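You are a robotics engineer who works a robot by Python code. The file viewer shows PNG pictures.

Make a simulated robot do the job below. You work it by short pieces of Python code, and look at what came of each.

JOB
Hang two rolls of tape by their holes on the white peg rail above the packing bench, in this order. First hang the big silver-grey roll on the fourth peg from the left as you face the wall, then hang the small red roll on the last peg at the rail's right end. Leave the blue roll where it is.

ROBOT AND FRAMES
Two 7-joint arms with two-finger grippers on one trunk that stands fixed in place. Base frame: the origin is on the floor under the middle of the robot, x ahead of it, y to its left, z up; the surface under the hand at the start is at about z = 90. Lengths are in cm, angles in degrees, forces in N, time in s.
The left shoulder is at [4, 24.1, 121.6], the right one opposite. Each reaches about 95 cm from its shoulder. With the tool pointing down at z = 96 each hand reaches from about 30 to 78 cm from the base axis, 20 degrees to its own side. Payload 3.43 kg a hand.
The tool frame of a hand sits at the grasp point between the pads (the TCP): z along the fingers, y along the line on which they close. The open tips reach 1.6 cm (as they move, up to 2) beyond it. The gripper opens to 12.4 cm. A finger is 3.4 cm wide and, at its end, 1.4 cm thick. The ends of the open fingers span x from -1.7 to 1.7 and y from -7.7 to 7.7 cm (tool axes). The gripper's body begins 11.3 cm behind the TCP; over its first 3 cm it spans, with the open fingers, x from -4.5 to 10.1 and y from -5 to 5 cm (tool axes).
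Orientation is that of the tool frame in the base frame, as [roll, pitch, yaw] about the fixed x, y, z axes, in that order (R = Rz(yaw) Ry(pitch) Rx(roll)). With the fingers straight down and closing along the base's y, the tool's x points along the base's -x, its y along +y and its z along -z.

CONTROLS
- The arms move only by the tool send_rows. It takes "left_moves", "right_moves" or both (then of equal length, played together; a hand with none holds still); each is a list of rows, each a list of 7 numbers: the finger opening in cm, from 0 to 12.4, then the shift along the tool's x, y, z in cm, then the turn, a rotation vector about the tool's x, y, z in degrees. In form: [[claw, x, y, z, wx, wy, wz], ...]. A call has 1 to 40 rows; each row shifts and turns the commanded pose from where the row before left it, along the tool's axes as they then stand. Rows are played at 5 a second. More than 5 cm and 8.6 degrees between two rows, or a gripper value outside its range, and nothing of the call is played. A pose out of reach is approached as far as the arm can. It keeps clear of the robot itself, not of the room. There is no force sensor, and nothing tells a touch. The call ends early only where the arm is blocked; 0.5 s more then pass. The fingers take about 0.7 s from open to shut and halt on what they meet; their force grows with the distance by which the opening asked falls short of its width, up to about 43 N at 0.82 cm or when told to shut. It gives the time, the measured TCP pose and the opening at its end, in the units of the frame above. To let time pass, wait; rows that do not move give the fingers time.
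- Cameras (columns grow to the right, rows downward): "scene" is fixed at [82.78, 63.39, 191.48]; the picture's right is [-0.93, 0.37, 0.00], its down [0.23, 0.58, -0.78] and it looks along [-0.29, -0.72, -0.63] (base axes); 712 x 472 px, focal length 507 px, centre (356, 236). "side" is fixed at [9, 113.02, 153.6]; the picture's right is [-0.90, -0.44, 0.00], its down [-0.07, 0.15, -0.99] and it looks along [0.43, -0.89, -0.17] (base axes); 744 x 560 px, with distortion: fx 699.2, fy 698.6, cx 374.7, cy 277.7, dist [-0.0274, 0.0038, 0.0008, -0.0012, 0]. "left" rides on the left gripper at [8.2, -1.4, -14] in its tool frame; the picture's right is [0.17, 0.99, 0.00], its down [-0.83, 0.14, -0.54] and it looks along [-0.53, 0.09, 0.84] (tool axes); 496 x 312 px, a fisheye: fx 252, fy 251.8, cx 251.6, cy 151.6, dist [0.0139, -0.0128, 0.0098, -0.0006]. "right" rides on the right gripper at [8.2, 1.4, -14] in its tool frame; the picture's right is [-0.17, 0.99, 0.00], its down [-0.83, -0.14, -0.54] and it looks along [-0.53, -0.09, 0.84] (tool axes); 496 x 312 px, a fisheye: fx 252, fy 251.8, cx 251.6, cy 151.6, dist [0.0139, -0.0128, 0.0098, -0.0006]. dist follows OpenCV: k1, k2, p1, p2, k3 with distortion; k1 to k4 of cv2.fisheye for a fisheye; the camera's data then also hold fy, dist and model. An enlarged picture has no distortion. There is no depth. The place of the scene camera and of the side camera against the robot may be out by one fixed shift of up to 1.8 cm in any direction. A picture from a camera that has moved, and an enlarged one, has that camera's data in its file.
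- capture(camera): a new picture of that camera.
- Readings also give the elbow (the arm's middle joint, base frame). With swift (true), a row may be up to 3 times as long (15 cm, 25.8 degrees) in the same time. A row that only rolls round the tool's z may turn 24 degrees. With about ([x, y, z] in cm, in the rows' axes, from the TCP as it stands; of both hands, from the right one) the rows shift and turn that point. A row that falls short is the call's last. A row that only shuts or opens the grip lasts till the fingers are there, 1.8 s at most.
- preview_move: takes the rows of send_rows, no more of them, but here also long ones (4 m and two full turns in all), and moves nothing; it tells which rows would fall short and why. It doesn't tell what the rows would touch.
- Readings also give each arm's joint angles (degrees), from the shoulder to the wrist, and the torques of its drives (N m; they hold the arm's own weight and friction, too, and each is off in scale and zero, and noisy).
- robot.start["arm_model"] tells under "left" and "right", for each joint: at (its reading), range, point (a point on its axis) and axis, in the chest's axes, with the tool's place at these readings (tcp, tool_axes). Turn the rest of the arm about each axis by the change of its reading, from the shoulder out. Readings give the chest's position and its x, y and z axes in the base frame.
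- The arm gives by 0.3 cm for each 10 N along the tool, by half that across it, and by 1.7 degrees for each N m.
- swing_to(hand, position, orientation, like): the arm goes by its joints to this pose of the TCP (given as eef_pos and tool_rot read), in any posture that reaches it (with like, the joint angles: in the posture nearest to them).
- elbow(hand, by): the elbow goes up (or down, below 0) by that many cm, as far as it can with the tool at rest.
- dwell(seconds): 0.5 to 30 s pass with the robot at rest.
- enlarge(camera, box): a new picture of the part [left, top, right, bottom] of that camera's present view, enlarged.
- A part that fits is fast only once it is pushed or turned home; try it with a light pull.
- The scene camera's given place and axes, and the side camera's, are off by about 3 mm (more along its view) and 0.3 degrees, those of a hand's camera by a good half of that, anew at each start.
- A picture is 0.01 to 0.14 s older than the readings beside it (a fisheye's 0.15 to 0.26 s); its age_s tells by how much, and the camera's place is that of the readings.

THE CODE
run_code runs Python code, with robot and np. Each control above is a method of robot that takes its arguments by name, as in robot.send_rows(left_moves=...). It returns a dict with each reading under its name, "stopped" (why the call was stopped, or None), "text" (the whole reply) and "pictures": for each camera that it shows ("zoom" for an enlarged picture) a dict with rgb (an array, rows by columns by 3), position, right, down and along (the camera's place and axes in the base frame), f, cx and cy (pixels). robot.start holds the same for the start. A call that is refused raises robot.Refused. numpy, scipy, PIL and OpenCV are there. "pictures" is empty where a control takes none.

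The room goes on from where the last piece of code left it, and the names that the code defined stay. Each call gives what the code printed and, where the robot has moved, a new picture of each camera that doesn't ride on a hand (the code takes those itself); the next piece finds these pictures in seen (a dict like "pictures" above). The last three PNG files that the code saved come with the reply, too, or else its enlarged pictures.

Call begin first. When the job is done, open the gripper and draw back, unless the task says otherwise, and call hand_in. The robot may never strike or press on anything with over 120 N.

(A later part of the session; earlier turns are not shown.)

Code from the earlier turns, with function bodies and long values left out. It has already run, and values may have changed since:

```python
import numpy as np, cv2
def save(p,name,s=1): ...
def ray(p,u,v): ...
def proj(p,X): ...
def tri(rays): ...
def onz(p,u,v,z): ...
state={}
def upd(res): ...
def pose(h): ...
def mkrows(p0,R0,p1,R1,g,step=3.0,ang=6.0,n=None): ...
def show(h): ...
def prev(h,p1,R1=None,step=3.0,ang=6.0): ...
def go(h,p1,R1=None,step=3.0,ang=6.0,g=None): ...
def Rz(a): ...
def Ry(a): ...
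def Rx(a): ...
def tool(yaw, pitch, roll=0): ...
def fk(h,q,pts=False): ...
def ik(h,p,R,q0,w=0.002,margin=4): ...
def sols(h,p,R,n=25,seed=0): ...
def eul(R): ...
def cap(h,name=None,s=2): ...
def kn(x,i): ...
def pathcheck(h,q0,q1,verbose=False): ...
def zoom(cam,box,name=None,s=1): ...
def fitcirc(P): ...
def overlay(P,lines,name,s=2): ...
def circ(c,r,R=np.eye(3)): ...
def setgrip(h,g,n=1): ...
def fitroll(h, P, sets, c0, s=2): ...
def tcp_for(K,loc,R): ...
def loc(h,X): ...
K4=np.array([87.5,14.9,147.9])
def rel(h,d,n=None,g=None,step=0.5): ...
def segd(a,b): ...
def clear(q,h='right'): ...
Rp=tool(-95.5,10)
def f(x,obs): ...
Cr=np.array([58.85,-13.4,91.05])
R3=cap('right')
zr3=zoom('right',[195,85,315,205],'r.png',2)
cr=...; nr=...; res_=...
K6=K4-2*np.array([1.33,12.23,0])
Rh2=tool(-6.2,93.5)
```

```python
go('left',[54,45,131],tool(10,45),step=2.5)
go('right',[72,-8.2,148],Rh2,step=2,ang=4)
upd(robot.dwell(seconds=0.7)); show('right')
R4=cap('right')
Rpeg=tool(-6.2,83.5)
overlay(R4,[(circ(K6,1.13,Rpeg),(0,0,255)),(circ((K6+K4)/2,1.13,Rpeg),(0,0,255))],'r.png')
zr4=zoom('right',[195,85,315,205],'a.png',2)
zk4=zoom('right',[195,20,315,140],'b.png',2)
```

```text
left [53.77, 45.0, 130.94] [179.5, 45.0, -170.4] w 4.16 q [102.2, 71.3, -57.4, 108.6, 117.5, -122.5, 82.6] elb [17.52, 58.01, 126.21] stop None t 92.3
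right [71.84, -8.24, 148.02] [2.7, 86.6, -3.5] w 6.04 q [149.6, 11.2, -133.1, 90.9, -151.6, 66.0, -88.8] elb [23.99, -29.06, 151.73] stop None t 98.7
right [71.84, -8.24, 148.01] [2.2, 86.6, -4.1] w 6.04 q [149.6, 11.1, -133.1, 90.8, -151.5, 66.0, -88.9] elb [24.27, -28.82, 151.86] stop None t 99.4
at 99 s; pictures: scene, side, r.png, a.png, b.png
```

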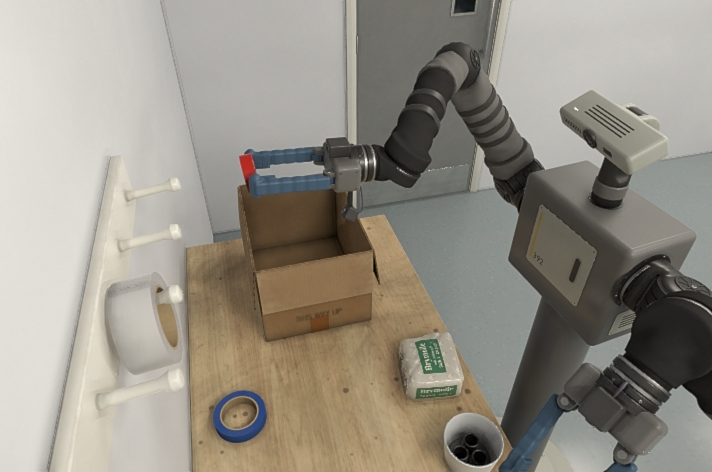

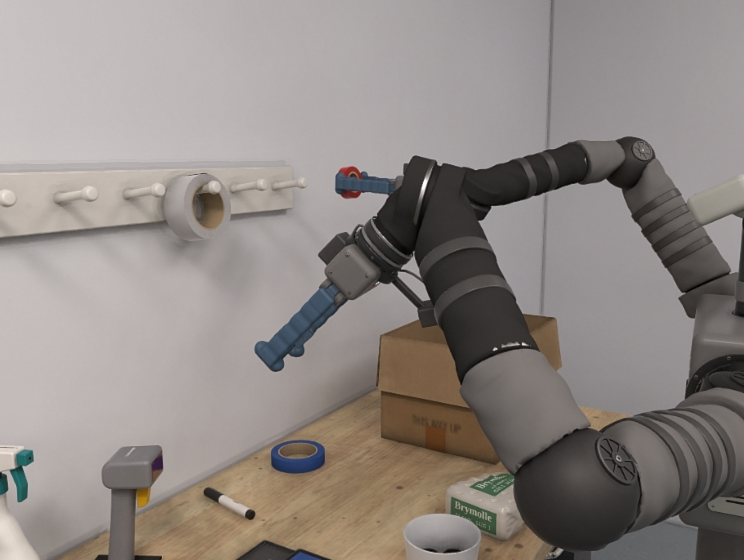

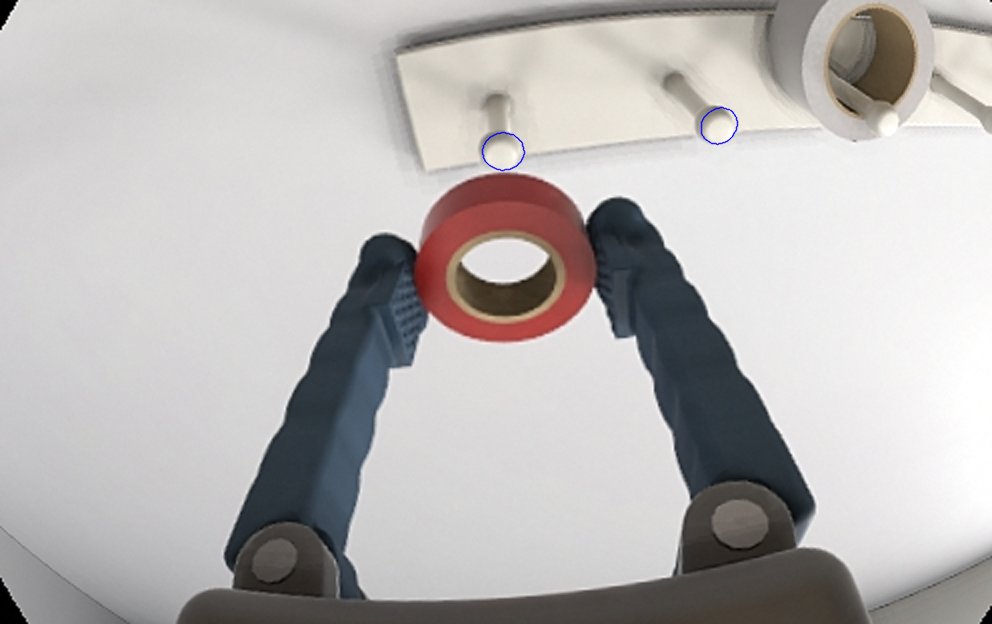

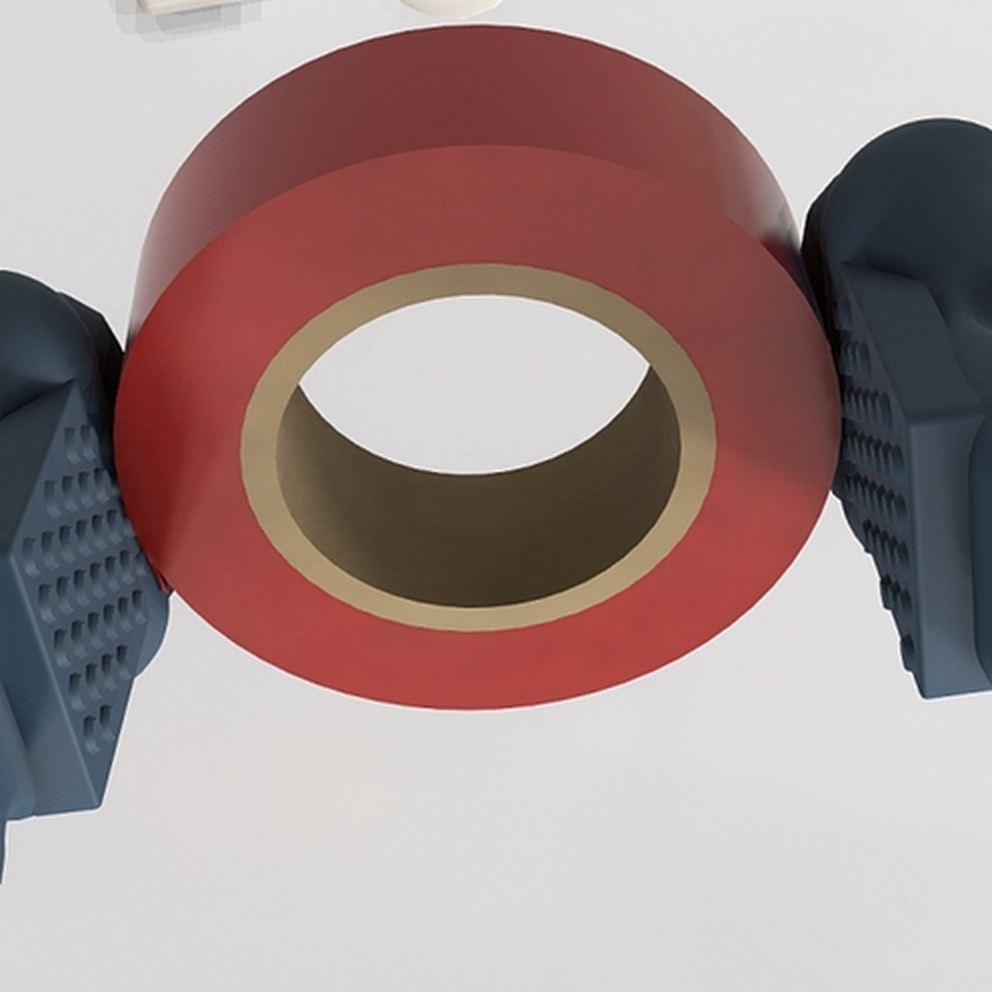

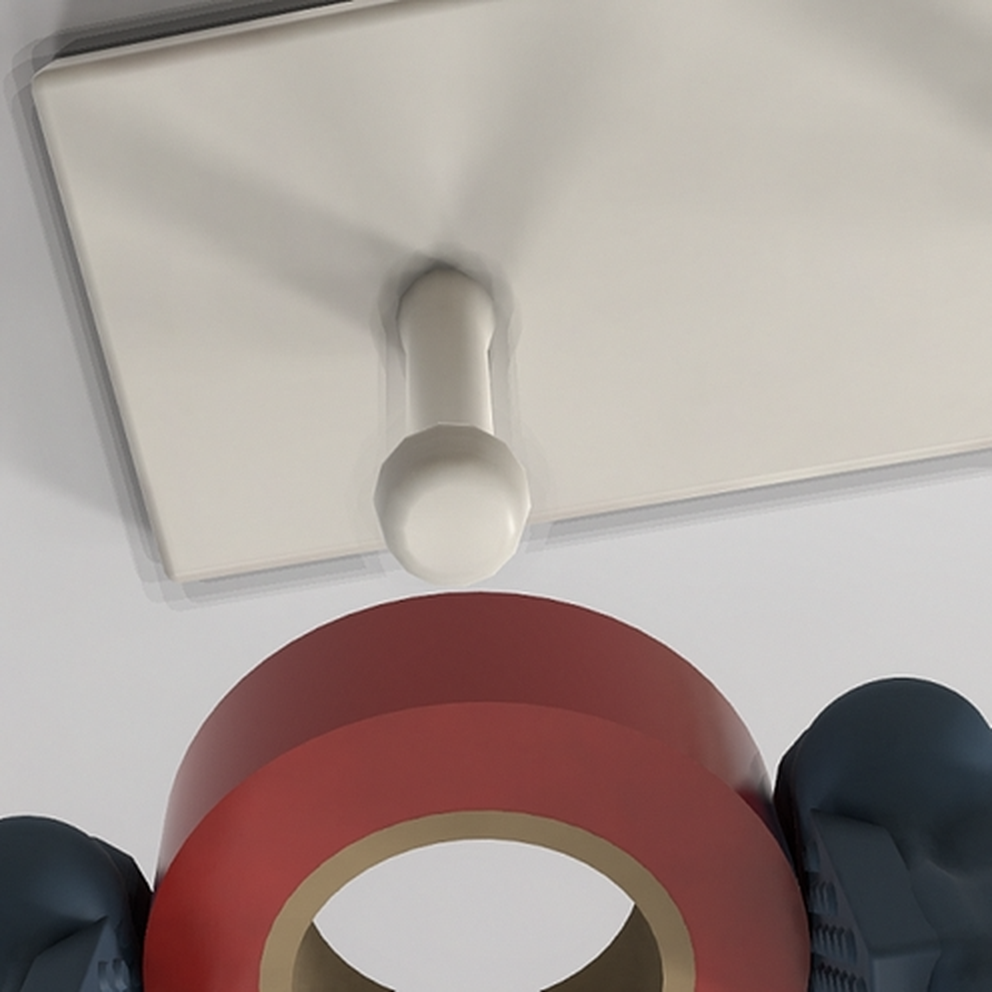

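```python
a_in=Rpeg[:,2]; mr=np.array([-0.04,0.1,1.38])
def tcpR(s,off=(0,0,0)): return K6+s*a_in+np.array(off)-Rh2@mr
o,d=ray(zk4,452/2,502/2); X=o+d*((K6-o)@a_in)/(d@a_in); print('knob from right cam',X,'diam',155/2/zk4['f']*((X-o)@zk4['along']))
res=prev('right',tcpR(4.5),Rh2,step=1.5)
if 'every row' in res['text']:
    go('right',tcpR(-4),Rh2,step=1.2)
    upd(robot.dwell(seconds=0.7)); show('right'); print(loc('right',K6))
    zk5=zoom('right',[195,55,315,175],'r.png',2)
    zsc=zoom('scene',[115,135,255,228],'a.png',1.4); zsd=zoom('side',[255,140,375,230],'b.png',1.4)
```

```text
knob from right cam [ 84.81  -9.73 147.79] diam 2.245183397688306
every row is in reach
right [79.61, -9.19, 148.3] [2.1, 86.6, -4.2] w 6.04 q [140.1, 8.4, -132.5, 73.3, -149.3, 56.8, -92.9] elb [29.17, -27.29, 148.17] stop None t 101.3
right [79.62, -9.2, 148.31] [2.2, 86.6, -4.1] w 6.04 q [140.1, 8.4, -132.5, 73.3, -149.3, 56.8, -92.9] elb [29.17, -27.29, 148.17] stop None t 102.0
[0.72 0.21 5.19]
at 102 s; pictures: scene, side, r.png, a.png, b.png
```

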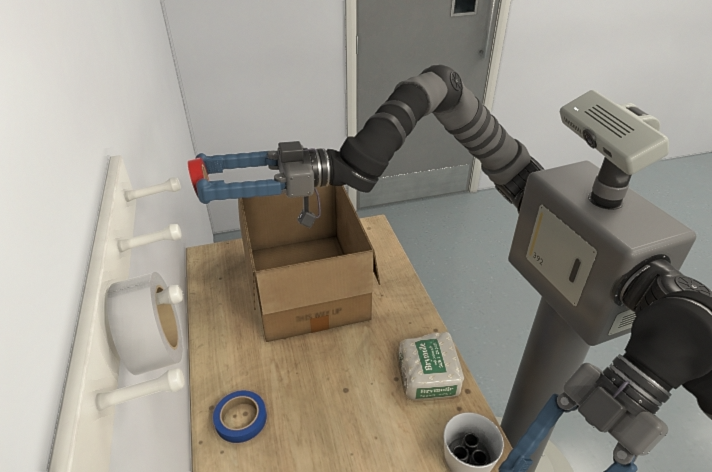

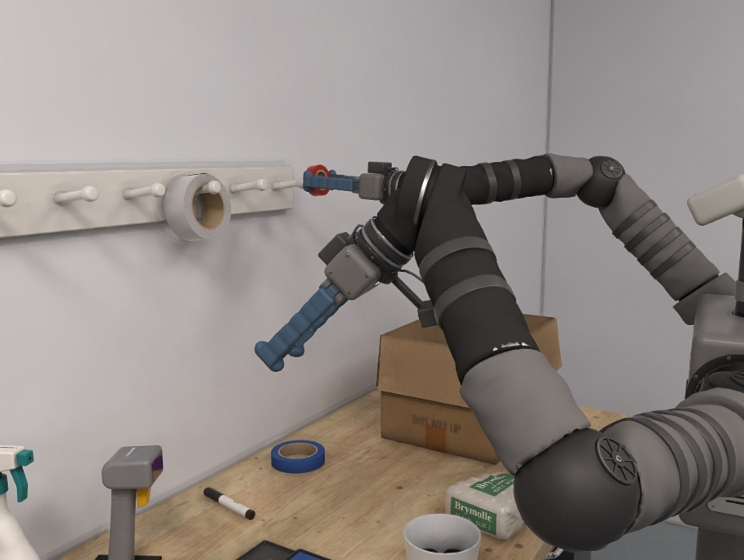

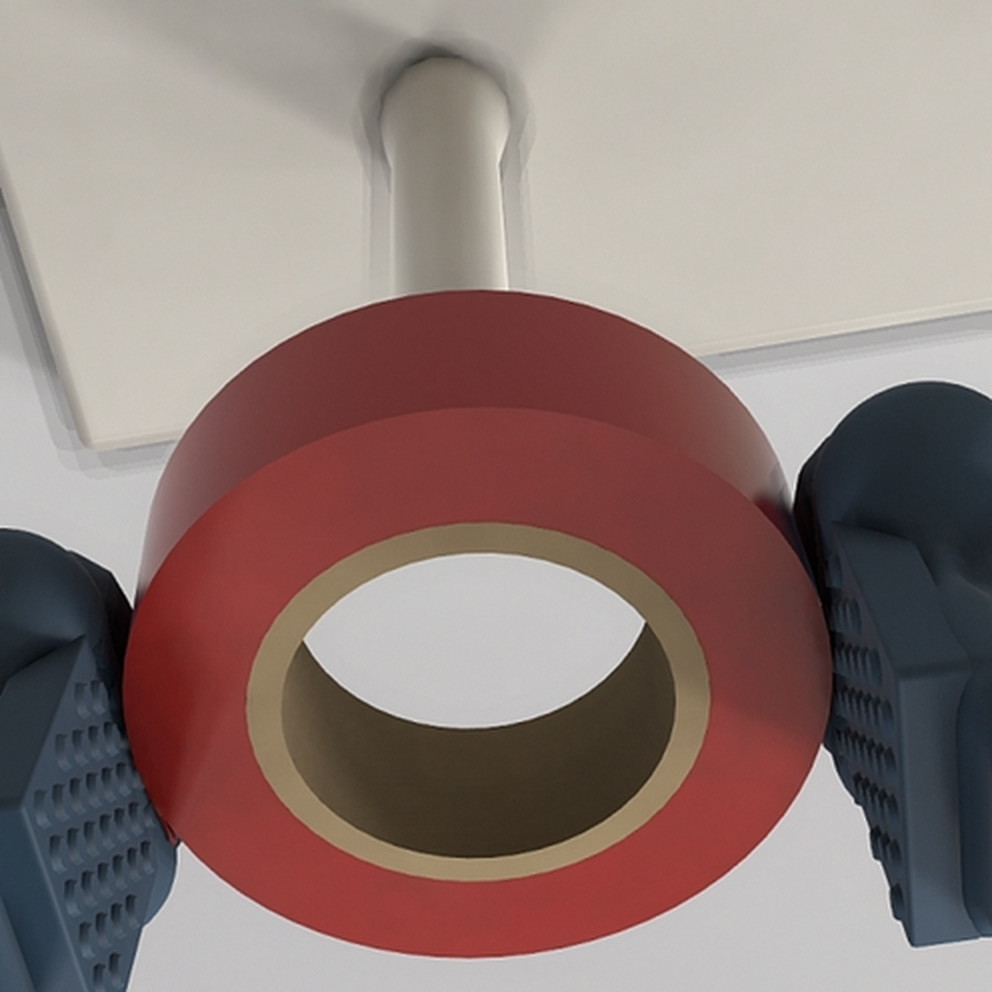

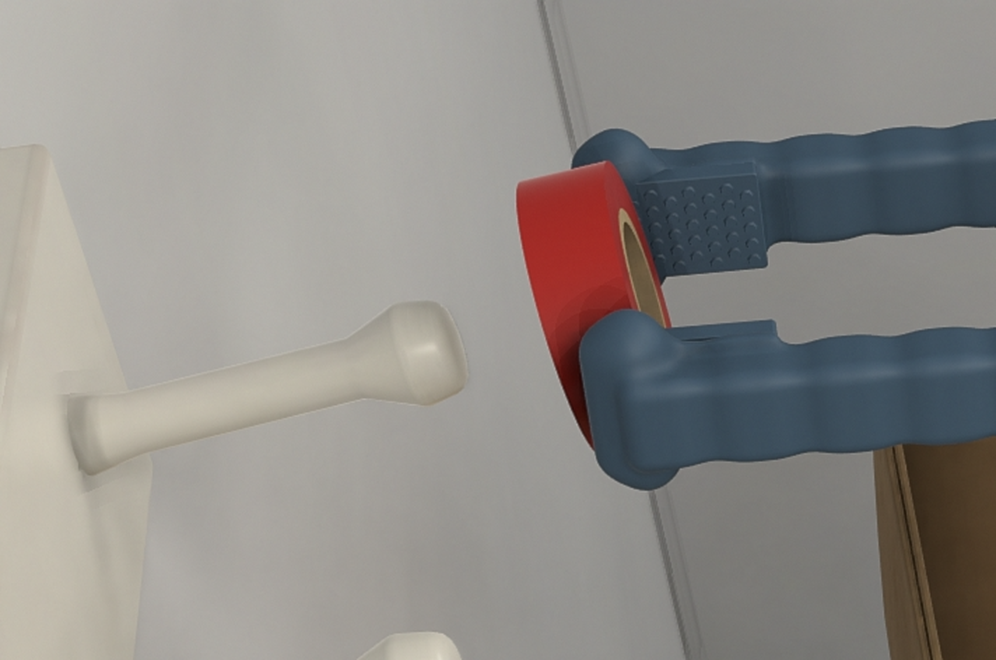

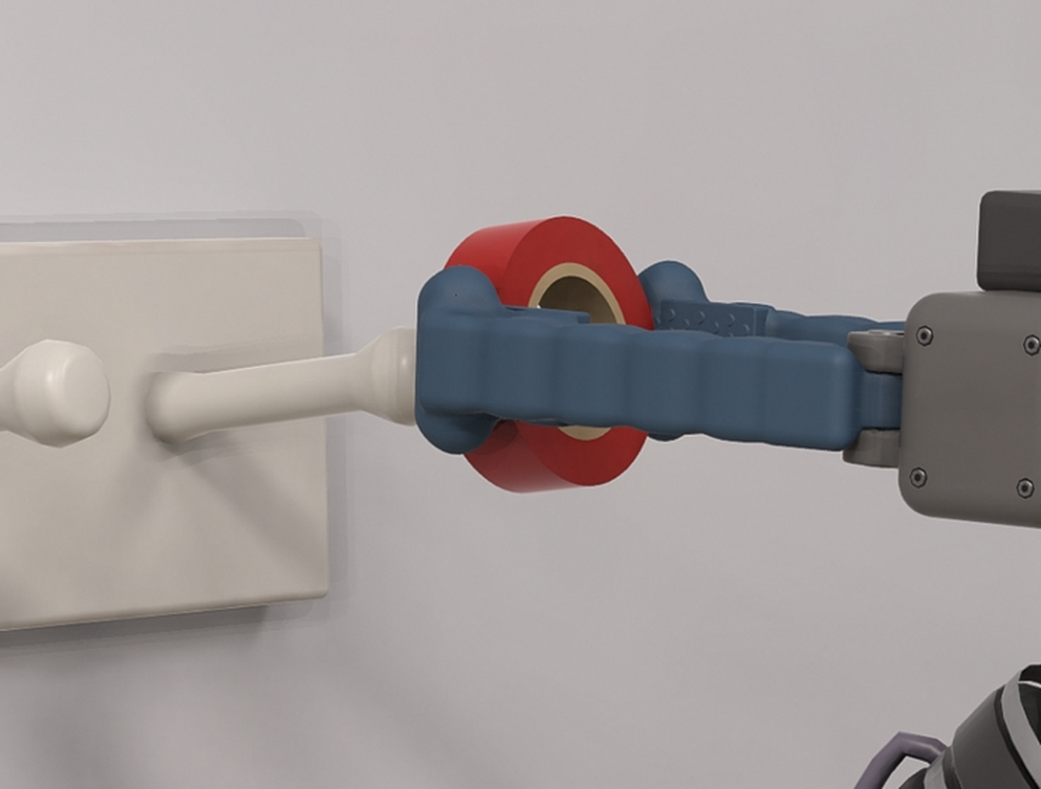

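```python
p_ref,R_ref=pose('right')
def offs():
    p,R=pose('right'); return Rpeg.T@(p+R@mr-(p_ref+R_ref@mr))
nt=R_ref.T@a_in
rel('right',nt*3.0+np.array([0,-0.05,0]),step=0.4)
upd(robot.dwell(seconds=0.6)); print(offs(),state['right_joint torques'])
zk5=zoom('right',[195,55,315,175],'r.png',2)
zsc=zoom('scene',[115,135,255,228],'a.png',1.4); zsd=zoom('side',[255,140,375,230],'b.png',1.4)
```

```text
right [82.49, -9.83, 148.02] [2.6, 86.6, -3.8] w 6.04 q [135.9, 7.1, -132.1, 65.8, -148.2, 52.9, -94.5] elb [31.05, -26.51, 146.34] stop None t 104.0
[-0.05 -0.32  2.94] [25.97, 3.35, 3.12, -5.09, -1.13, -0.2, -0.05]
at 105 s; pictures: scene, side, r.png, a.png, b.png
```

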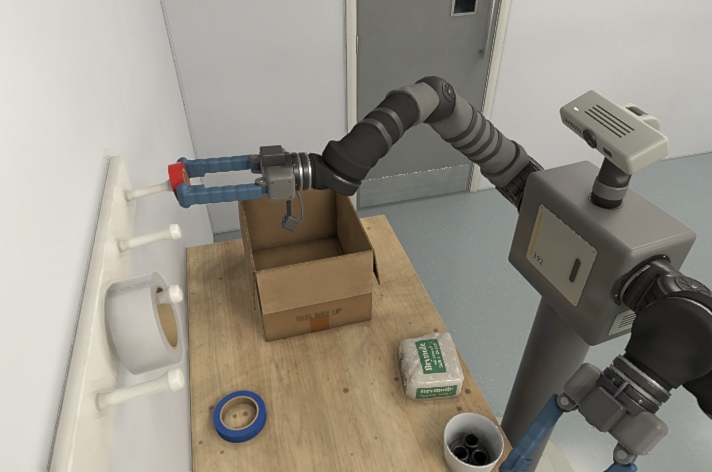

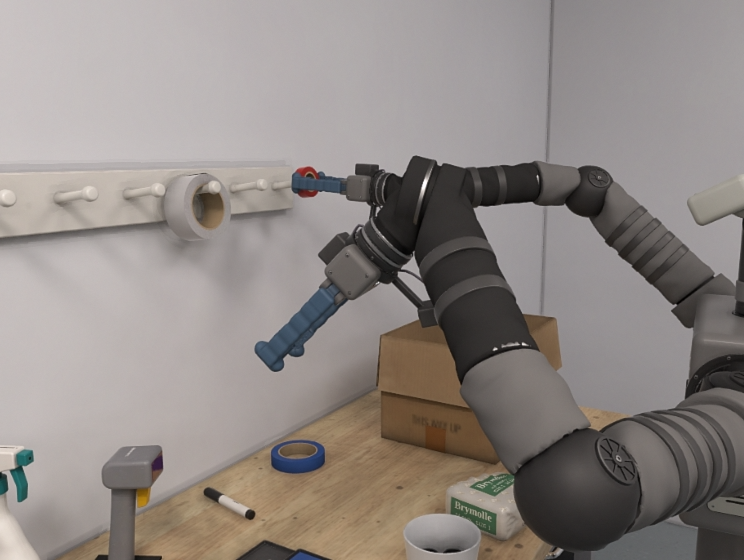

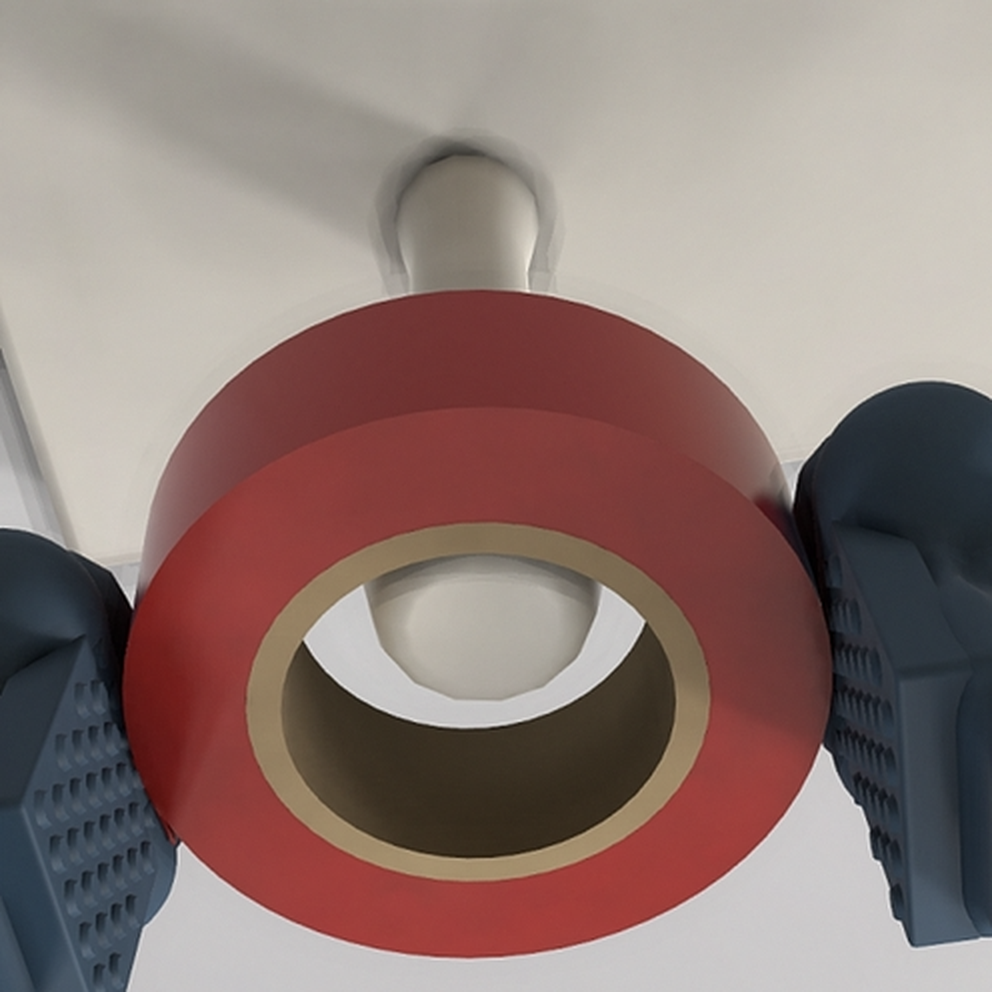

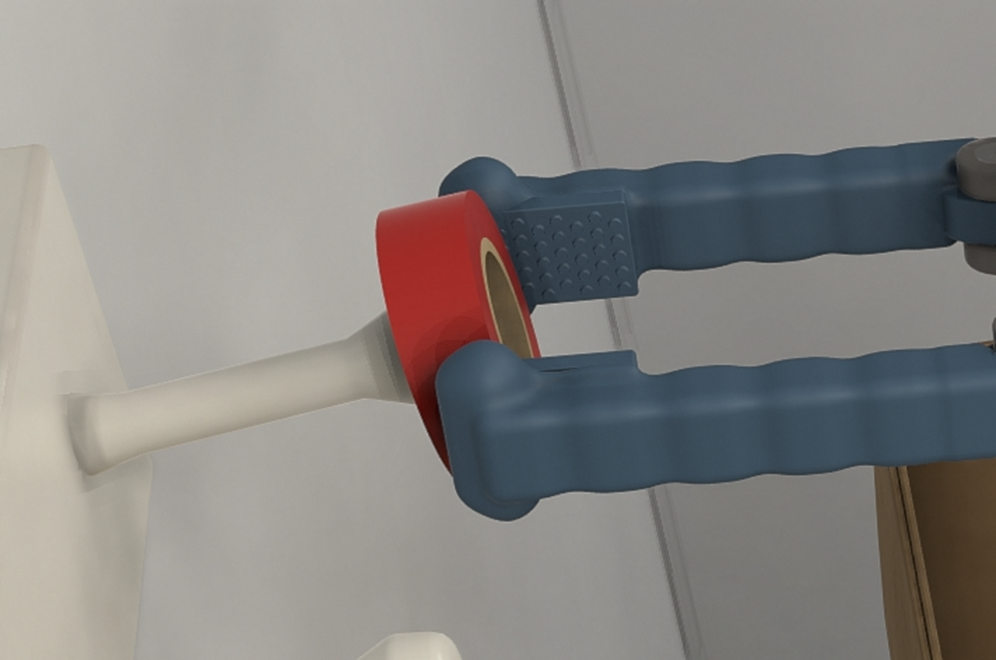

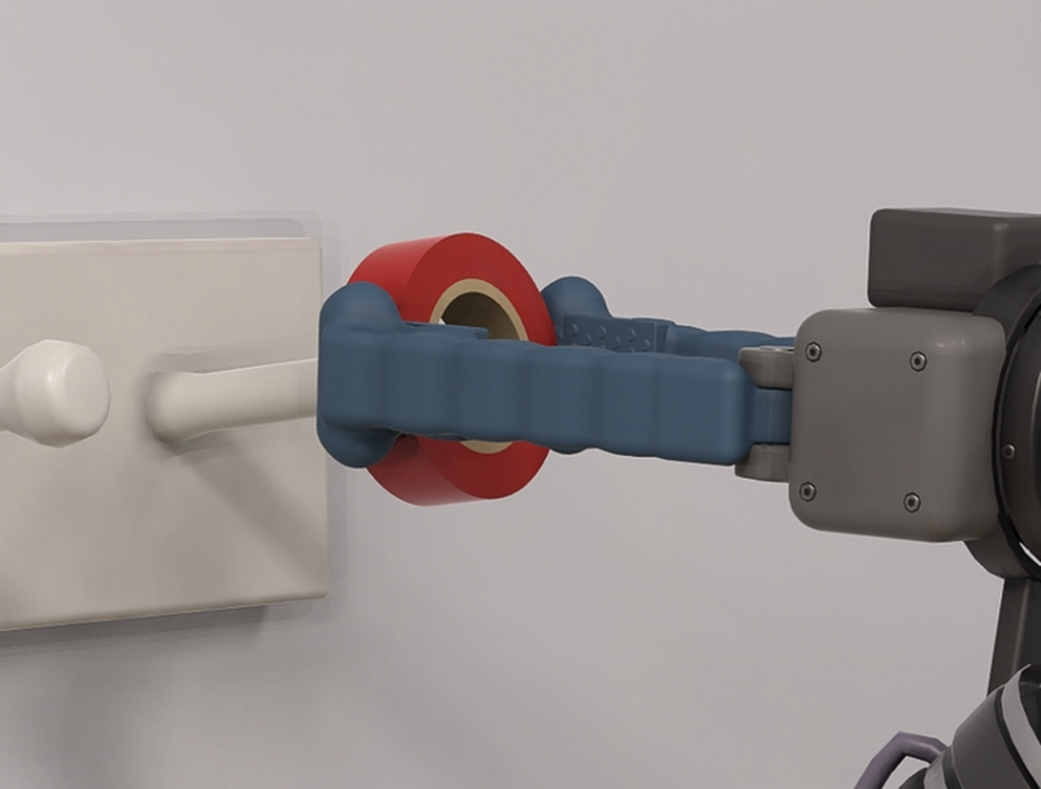

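```python
rel('right',nt*5.3+np.array([0,0.1,0]),step=0.5)
print(offs(),state['right_joint torques'])
rel('right',R_ref.T@Rpeg[:,0]*0.8,step=0.25)
upd(robot.dwell(seconds=0.6)); print(offs(),state['right_joint torques'])
zk5=zoom('right',[185,85,325,225],'r.png',2)
zsc=zoom('scene',[105,140,245,233],'a.png',1.4); zsd=zoom('side',[245,140,365,230],'b.png',1.4)
```

```text
right [87.66, -10.09, 147.49] [2.0, 86.6, -4.2] w 6.04 q [127.6, 2.7, -130.5, 48.2, -142.8, 44.8, -100.8] elb [34.12, -23.55, 142.32] stop None t 107.3
[-0.1  -0.01  8.13] [27.05, 3.36, 2.98, -5.03, -1.01, -0.3, -0.06]
right [87.74, -10.04, 146.71] [2.8, 86.6, -3.5] w 6.04 q [127.4, 3.1, -131.0, 49.7, -144.6, 45.5, -98.8] elb [34.58, -23.58, 142.08] stop None t 108.3
[0.65 0.03 8.28] [27.41, 3.28, 3.05, -5.2, -0.9, -0.23, -0.11]
at 109 s; pictures: scene, side, r.png, a.png, b.png
```

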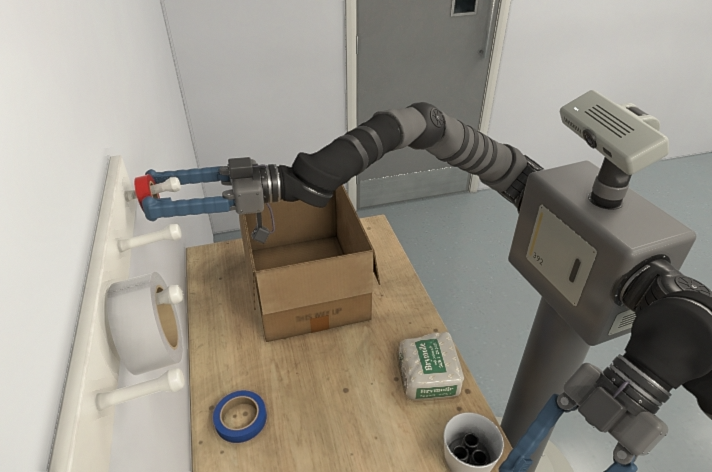

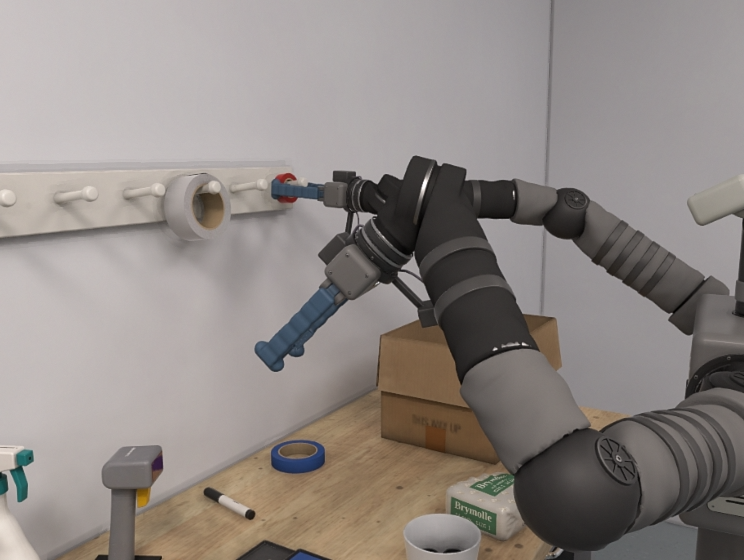

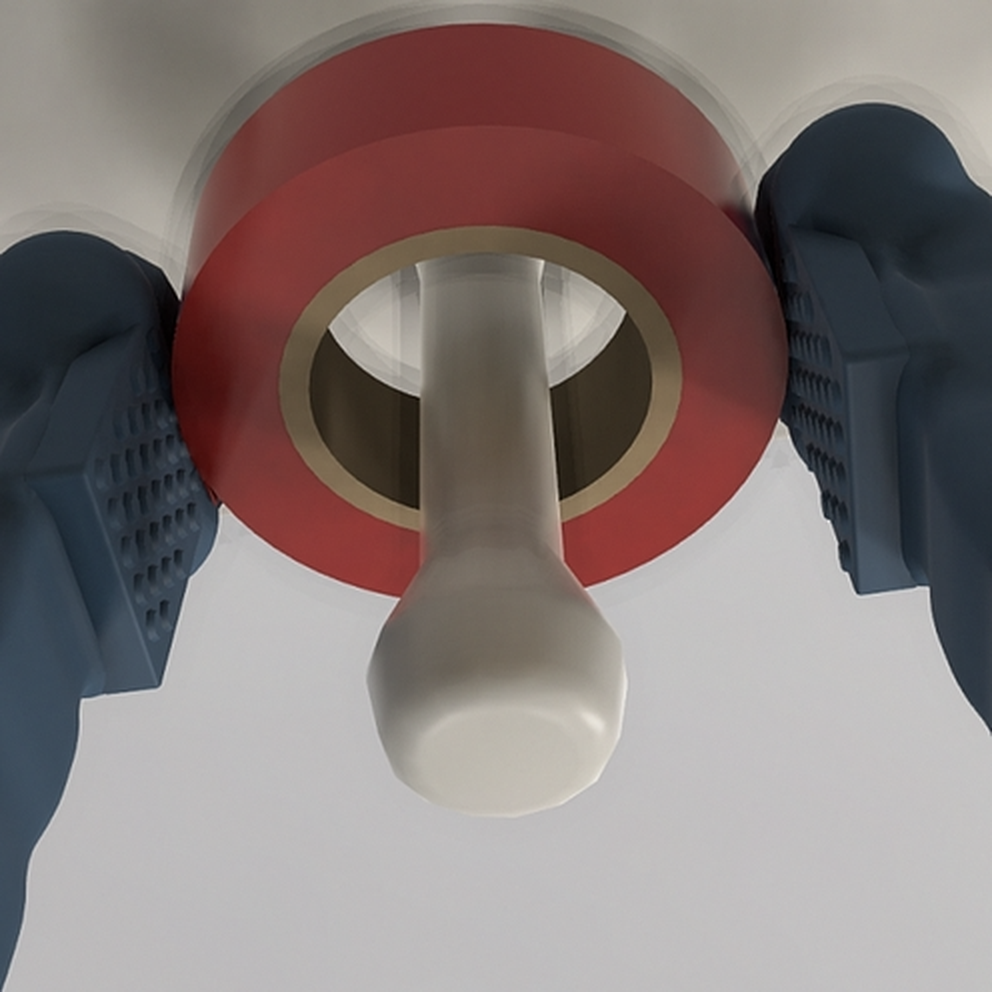

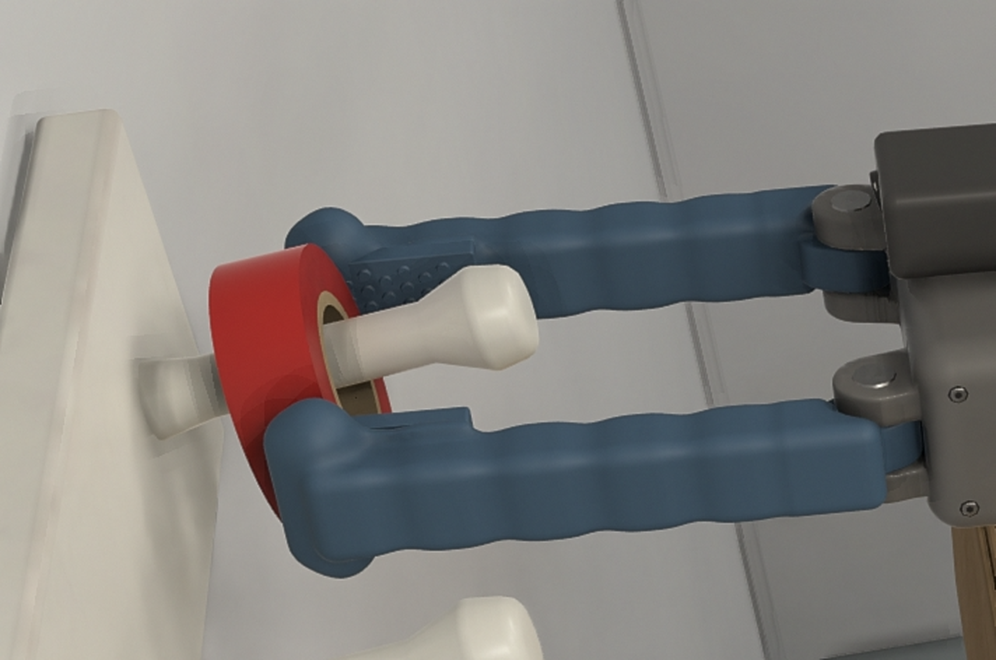

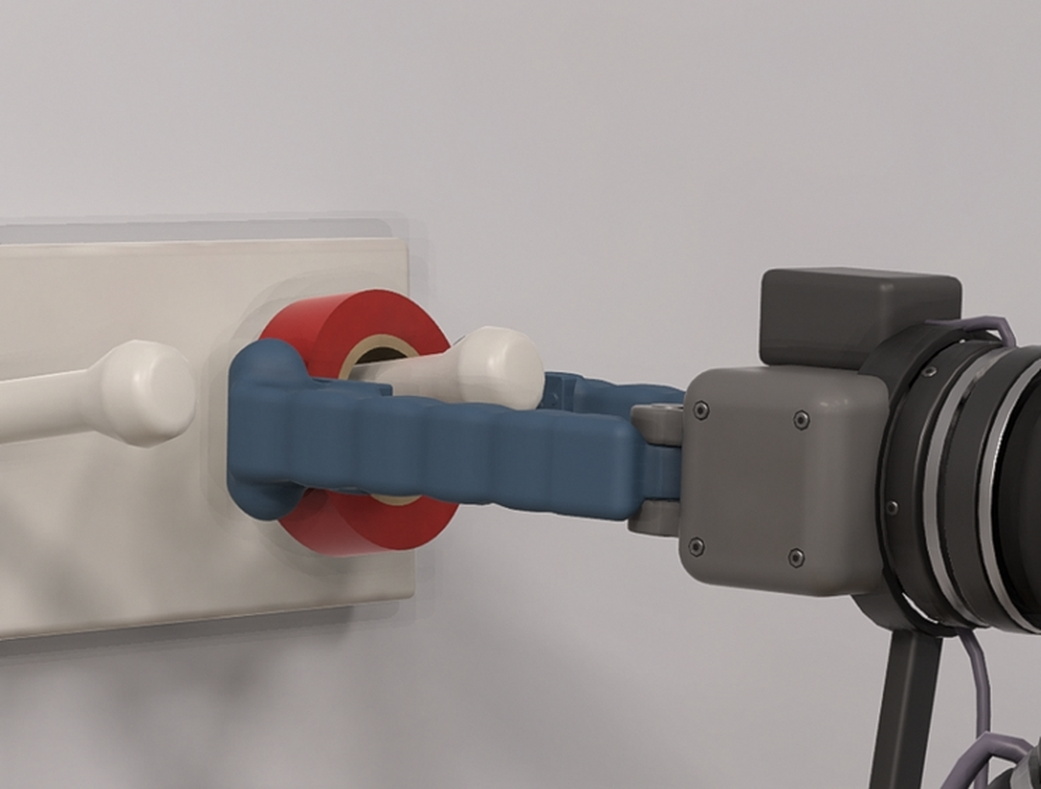

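```python
rel('right',R_ref.T@Rpeg[:,0]*0.3,n=2)
print(offs())
setgrip('right',6.5,2)
setgrip('right',9.0,2)
upd(robot.dwell(seconds=1.0))
zk5=zoom('right',[175,75,335,235],'r.png',2)
zsc=zoom('scene',[105,140,245,233],'a.png',1.4); zsd=zoom('side',[245,140,365,230],'b.png',1.4)
```

```text
right [87.58, -10.07, 146.44] [2.0, 86.7, -4.5] w 6.04 q [127.6, 3.2, -131.1, 50.5, -145.3, 45.8, -98.1] elb [34.14, -23.75, 142.2] stop None t 109.7
[ 0.95 -0.01  8.17]
right [87.58, -10.08, 146.44] [2.2, 86.5, -4.2] w 6.47 q [127.6, 3.2, -131.1, 50.5, -145.3, 45.8, -98.1] elb [34.36, -23.86, 142.23] stop None t 110.5
right [87.57, -9.89, 146.23] [2.1, 86.5, -4.2] w 9.0 q [127.4, 3.1, -131.2, 50.4, -145.4, 45.9, -98.0] elb [34.24, -23.66, 141.91] stop None t 111.5
at 113 s; pictures: scene, side, r.png, a.png, b.png
```

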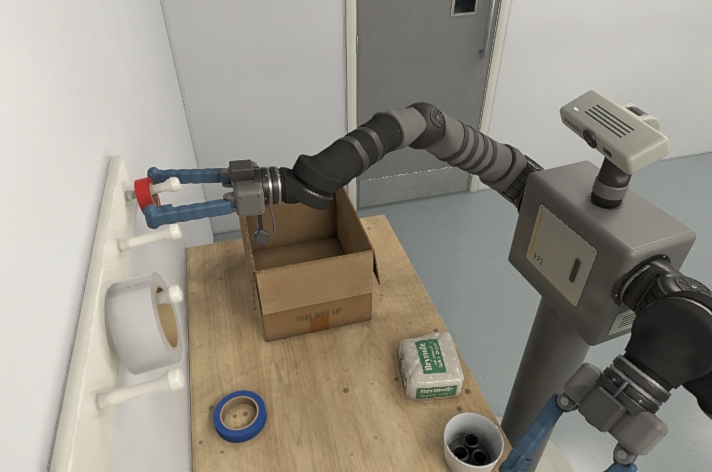

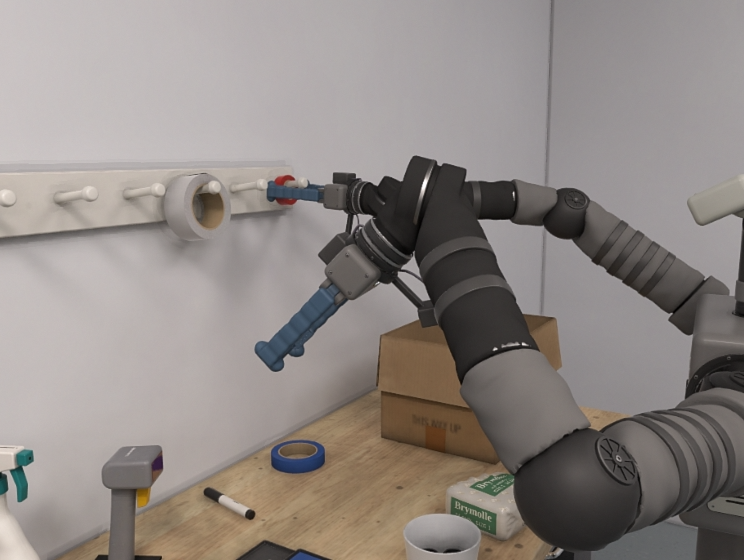

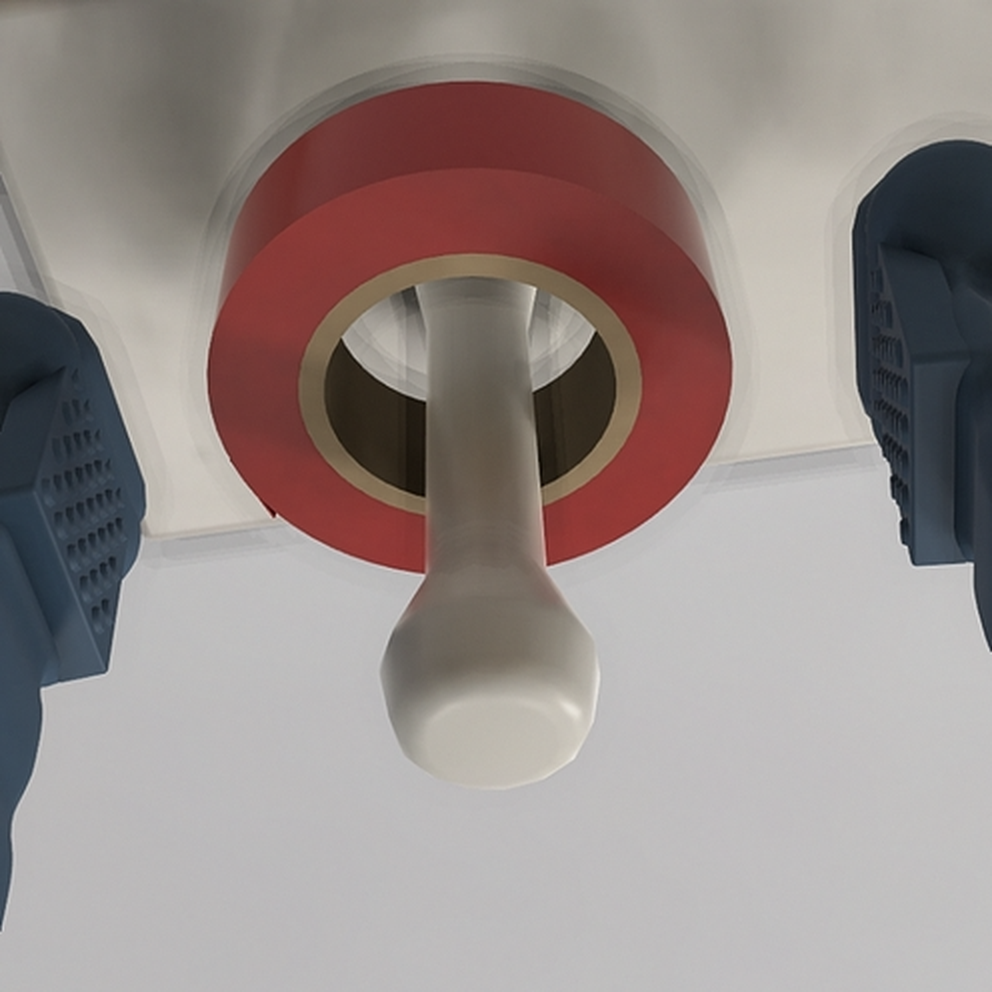

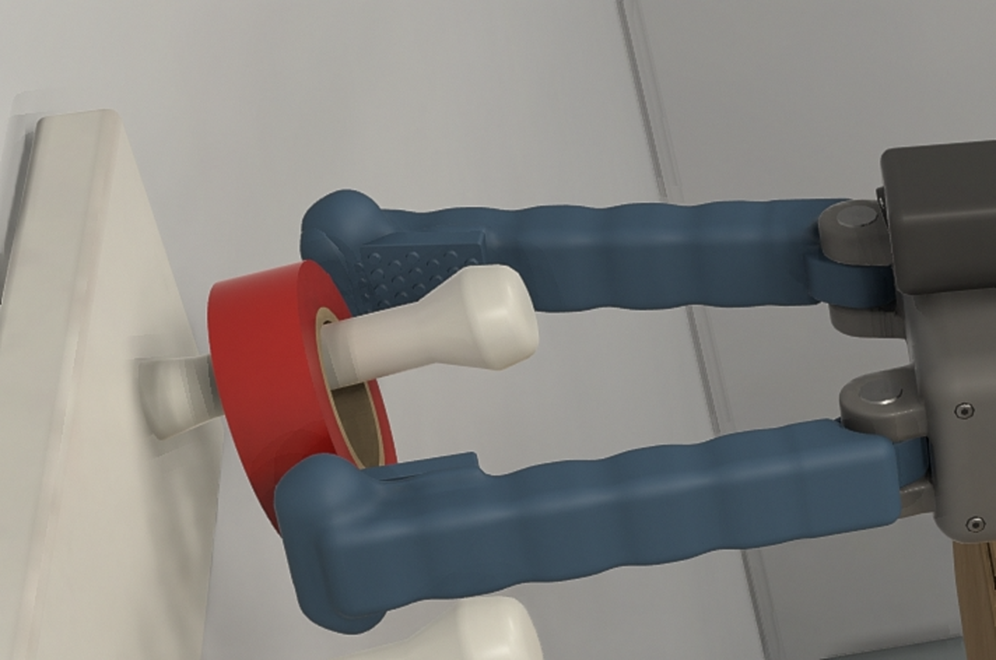

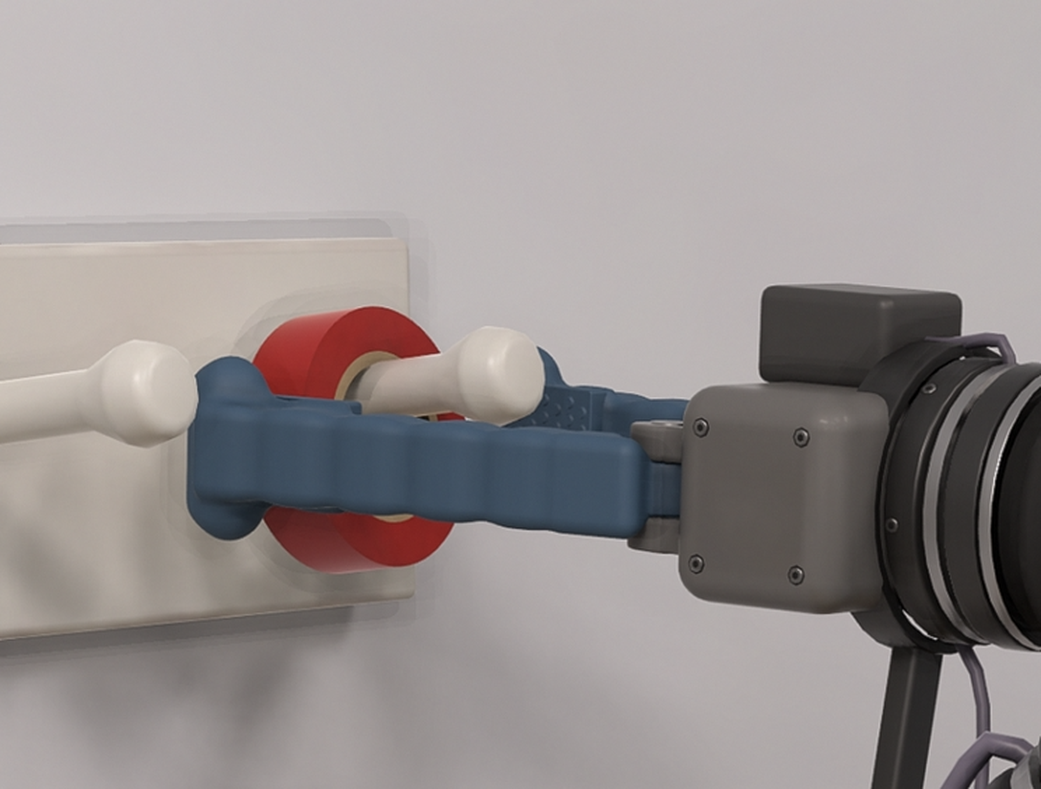

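```python
rel('right',[0,0,-8],step=1.0)
res=prev('right',[68,-9,144],tool(0,70),step=2)
if 'every row' in res['text']: go('right',[68,-9,144],tool(0,70),step=2,g=12.4)
setgrip('left',12.4,2)
upd(robot.dwell(seconds=4))
cap('right','r.png')
zoom('side',[0,130,330,290],'a.png',1.3); zoom('scene',[40,140,500,472],'b.png',1.3);
```

```text
right [79.81, -9.24, 145.93] [2.6, 86.5, -3.8] w 9.0 q [138.8, 8.7, -133.2, 75.8, -153.3, 58.6, -89.4] elb [29.51, -27.11, 147.67] stop None t 114.7
every row is in reach
right [67.94, -9.0, 143.93] [-179.4, 70.2, -179.3] w 12.4 q [148.6, 21.3, -121.2, 91.9, -122.3, 65.1, -119.8] elb [23.75, -35.24, 150.73] stop None t 116.4
left [53.76, 44.99, 130.95] [179.5, 44.9, -170.4] w 12.38 q [102.3, 71.2, -57.5, 108.6, 117.6, -122.6, 82.6] elb [17.65, 58.01, 126.36] stop None t 117.8
at 122 s; pictures: scene, side, r.png, a.png, b.png
```

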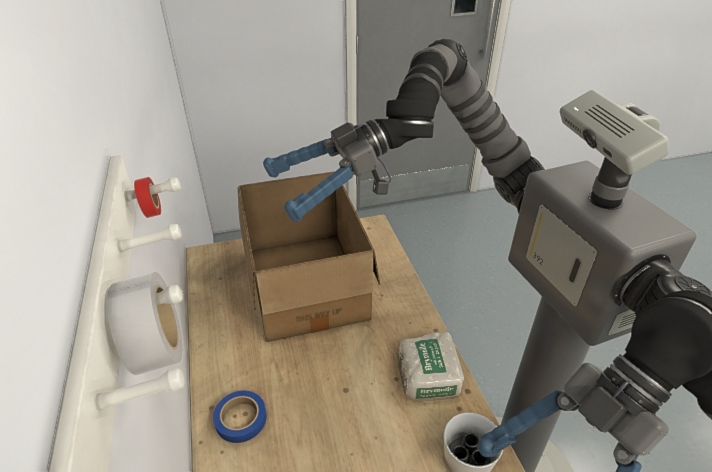

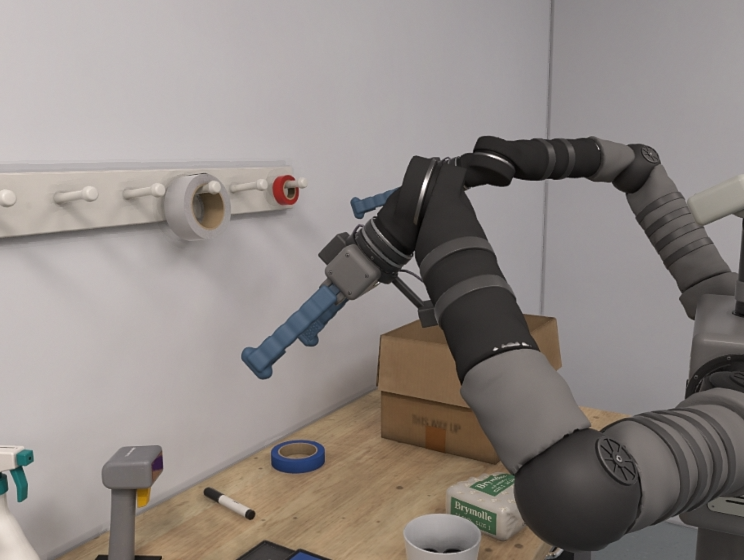

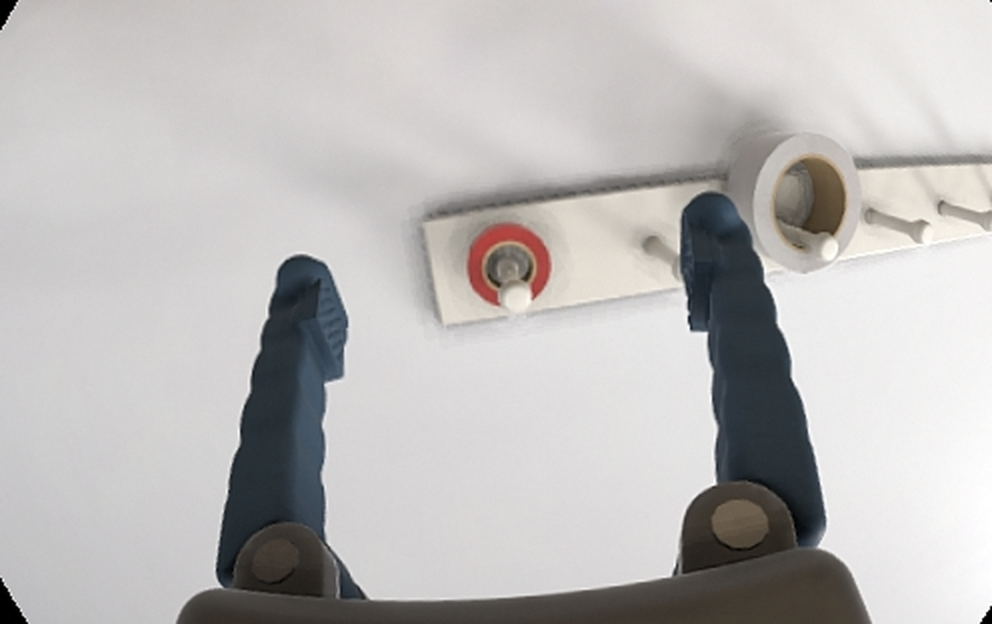

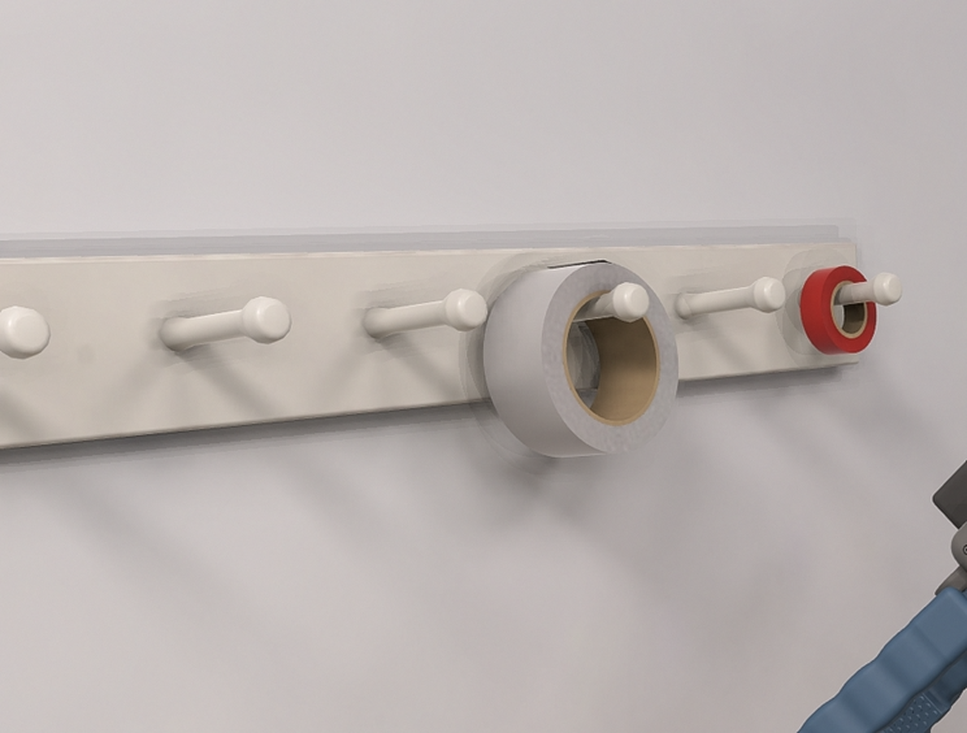

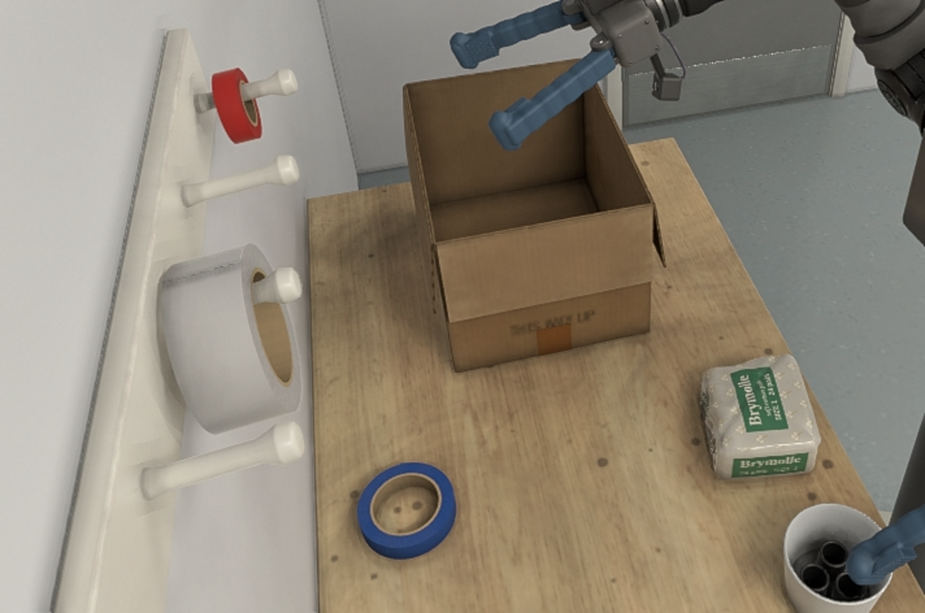

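Request:
hand_in()

```text
Handed in.
```

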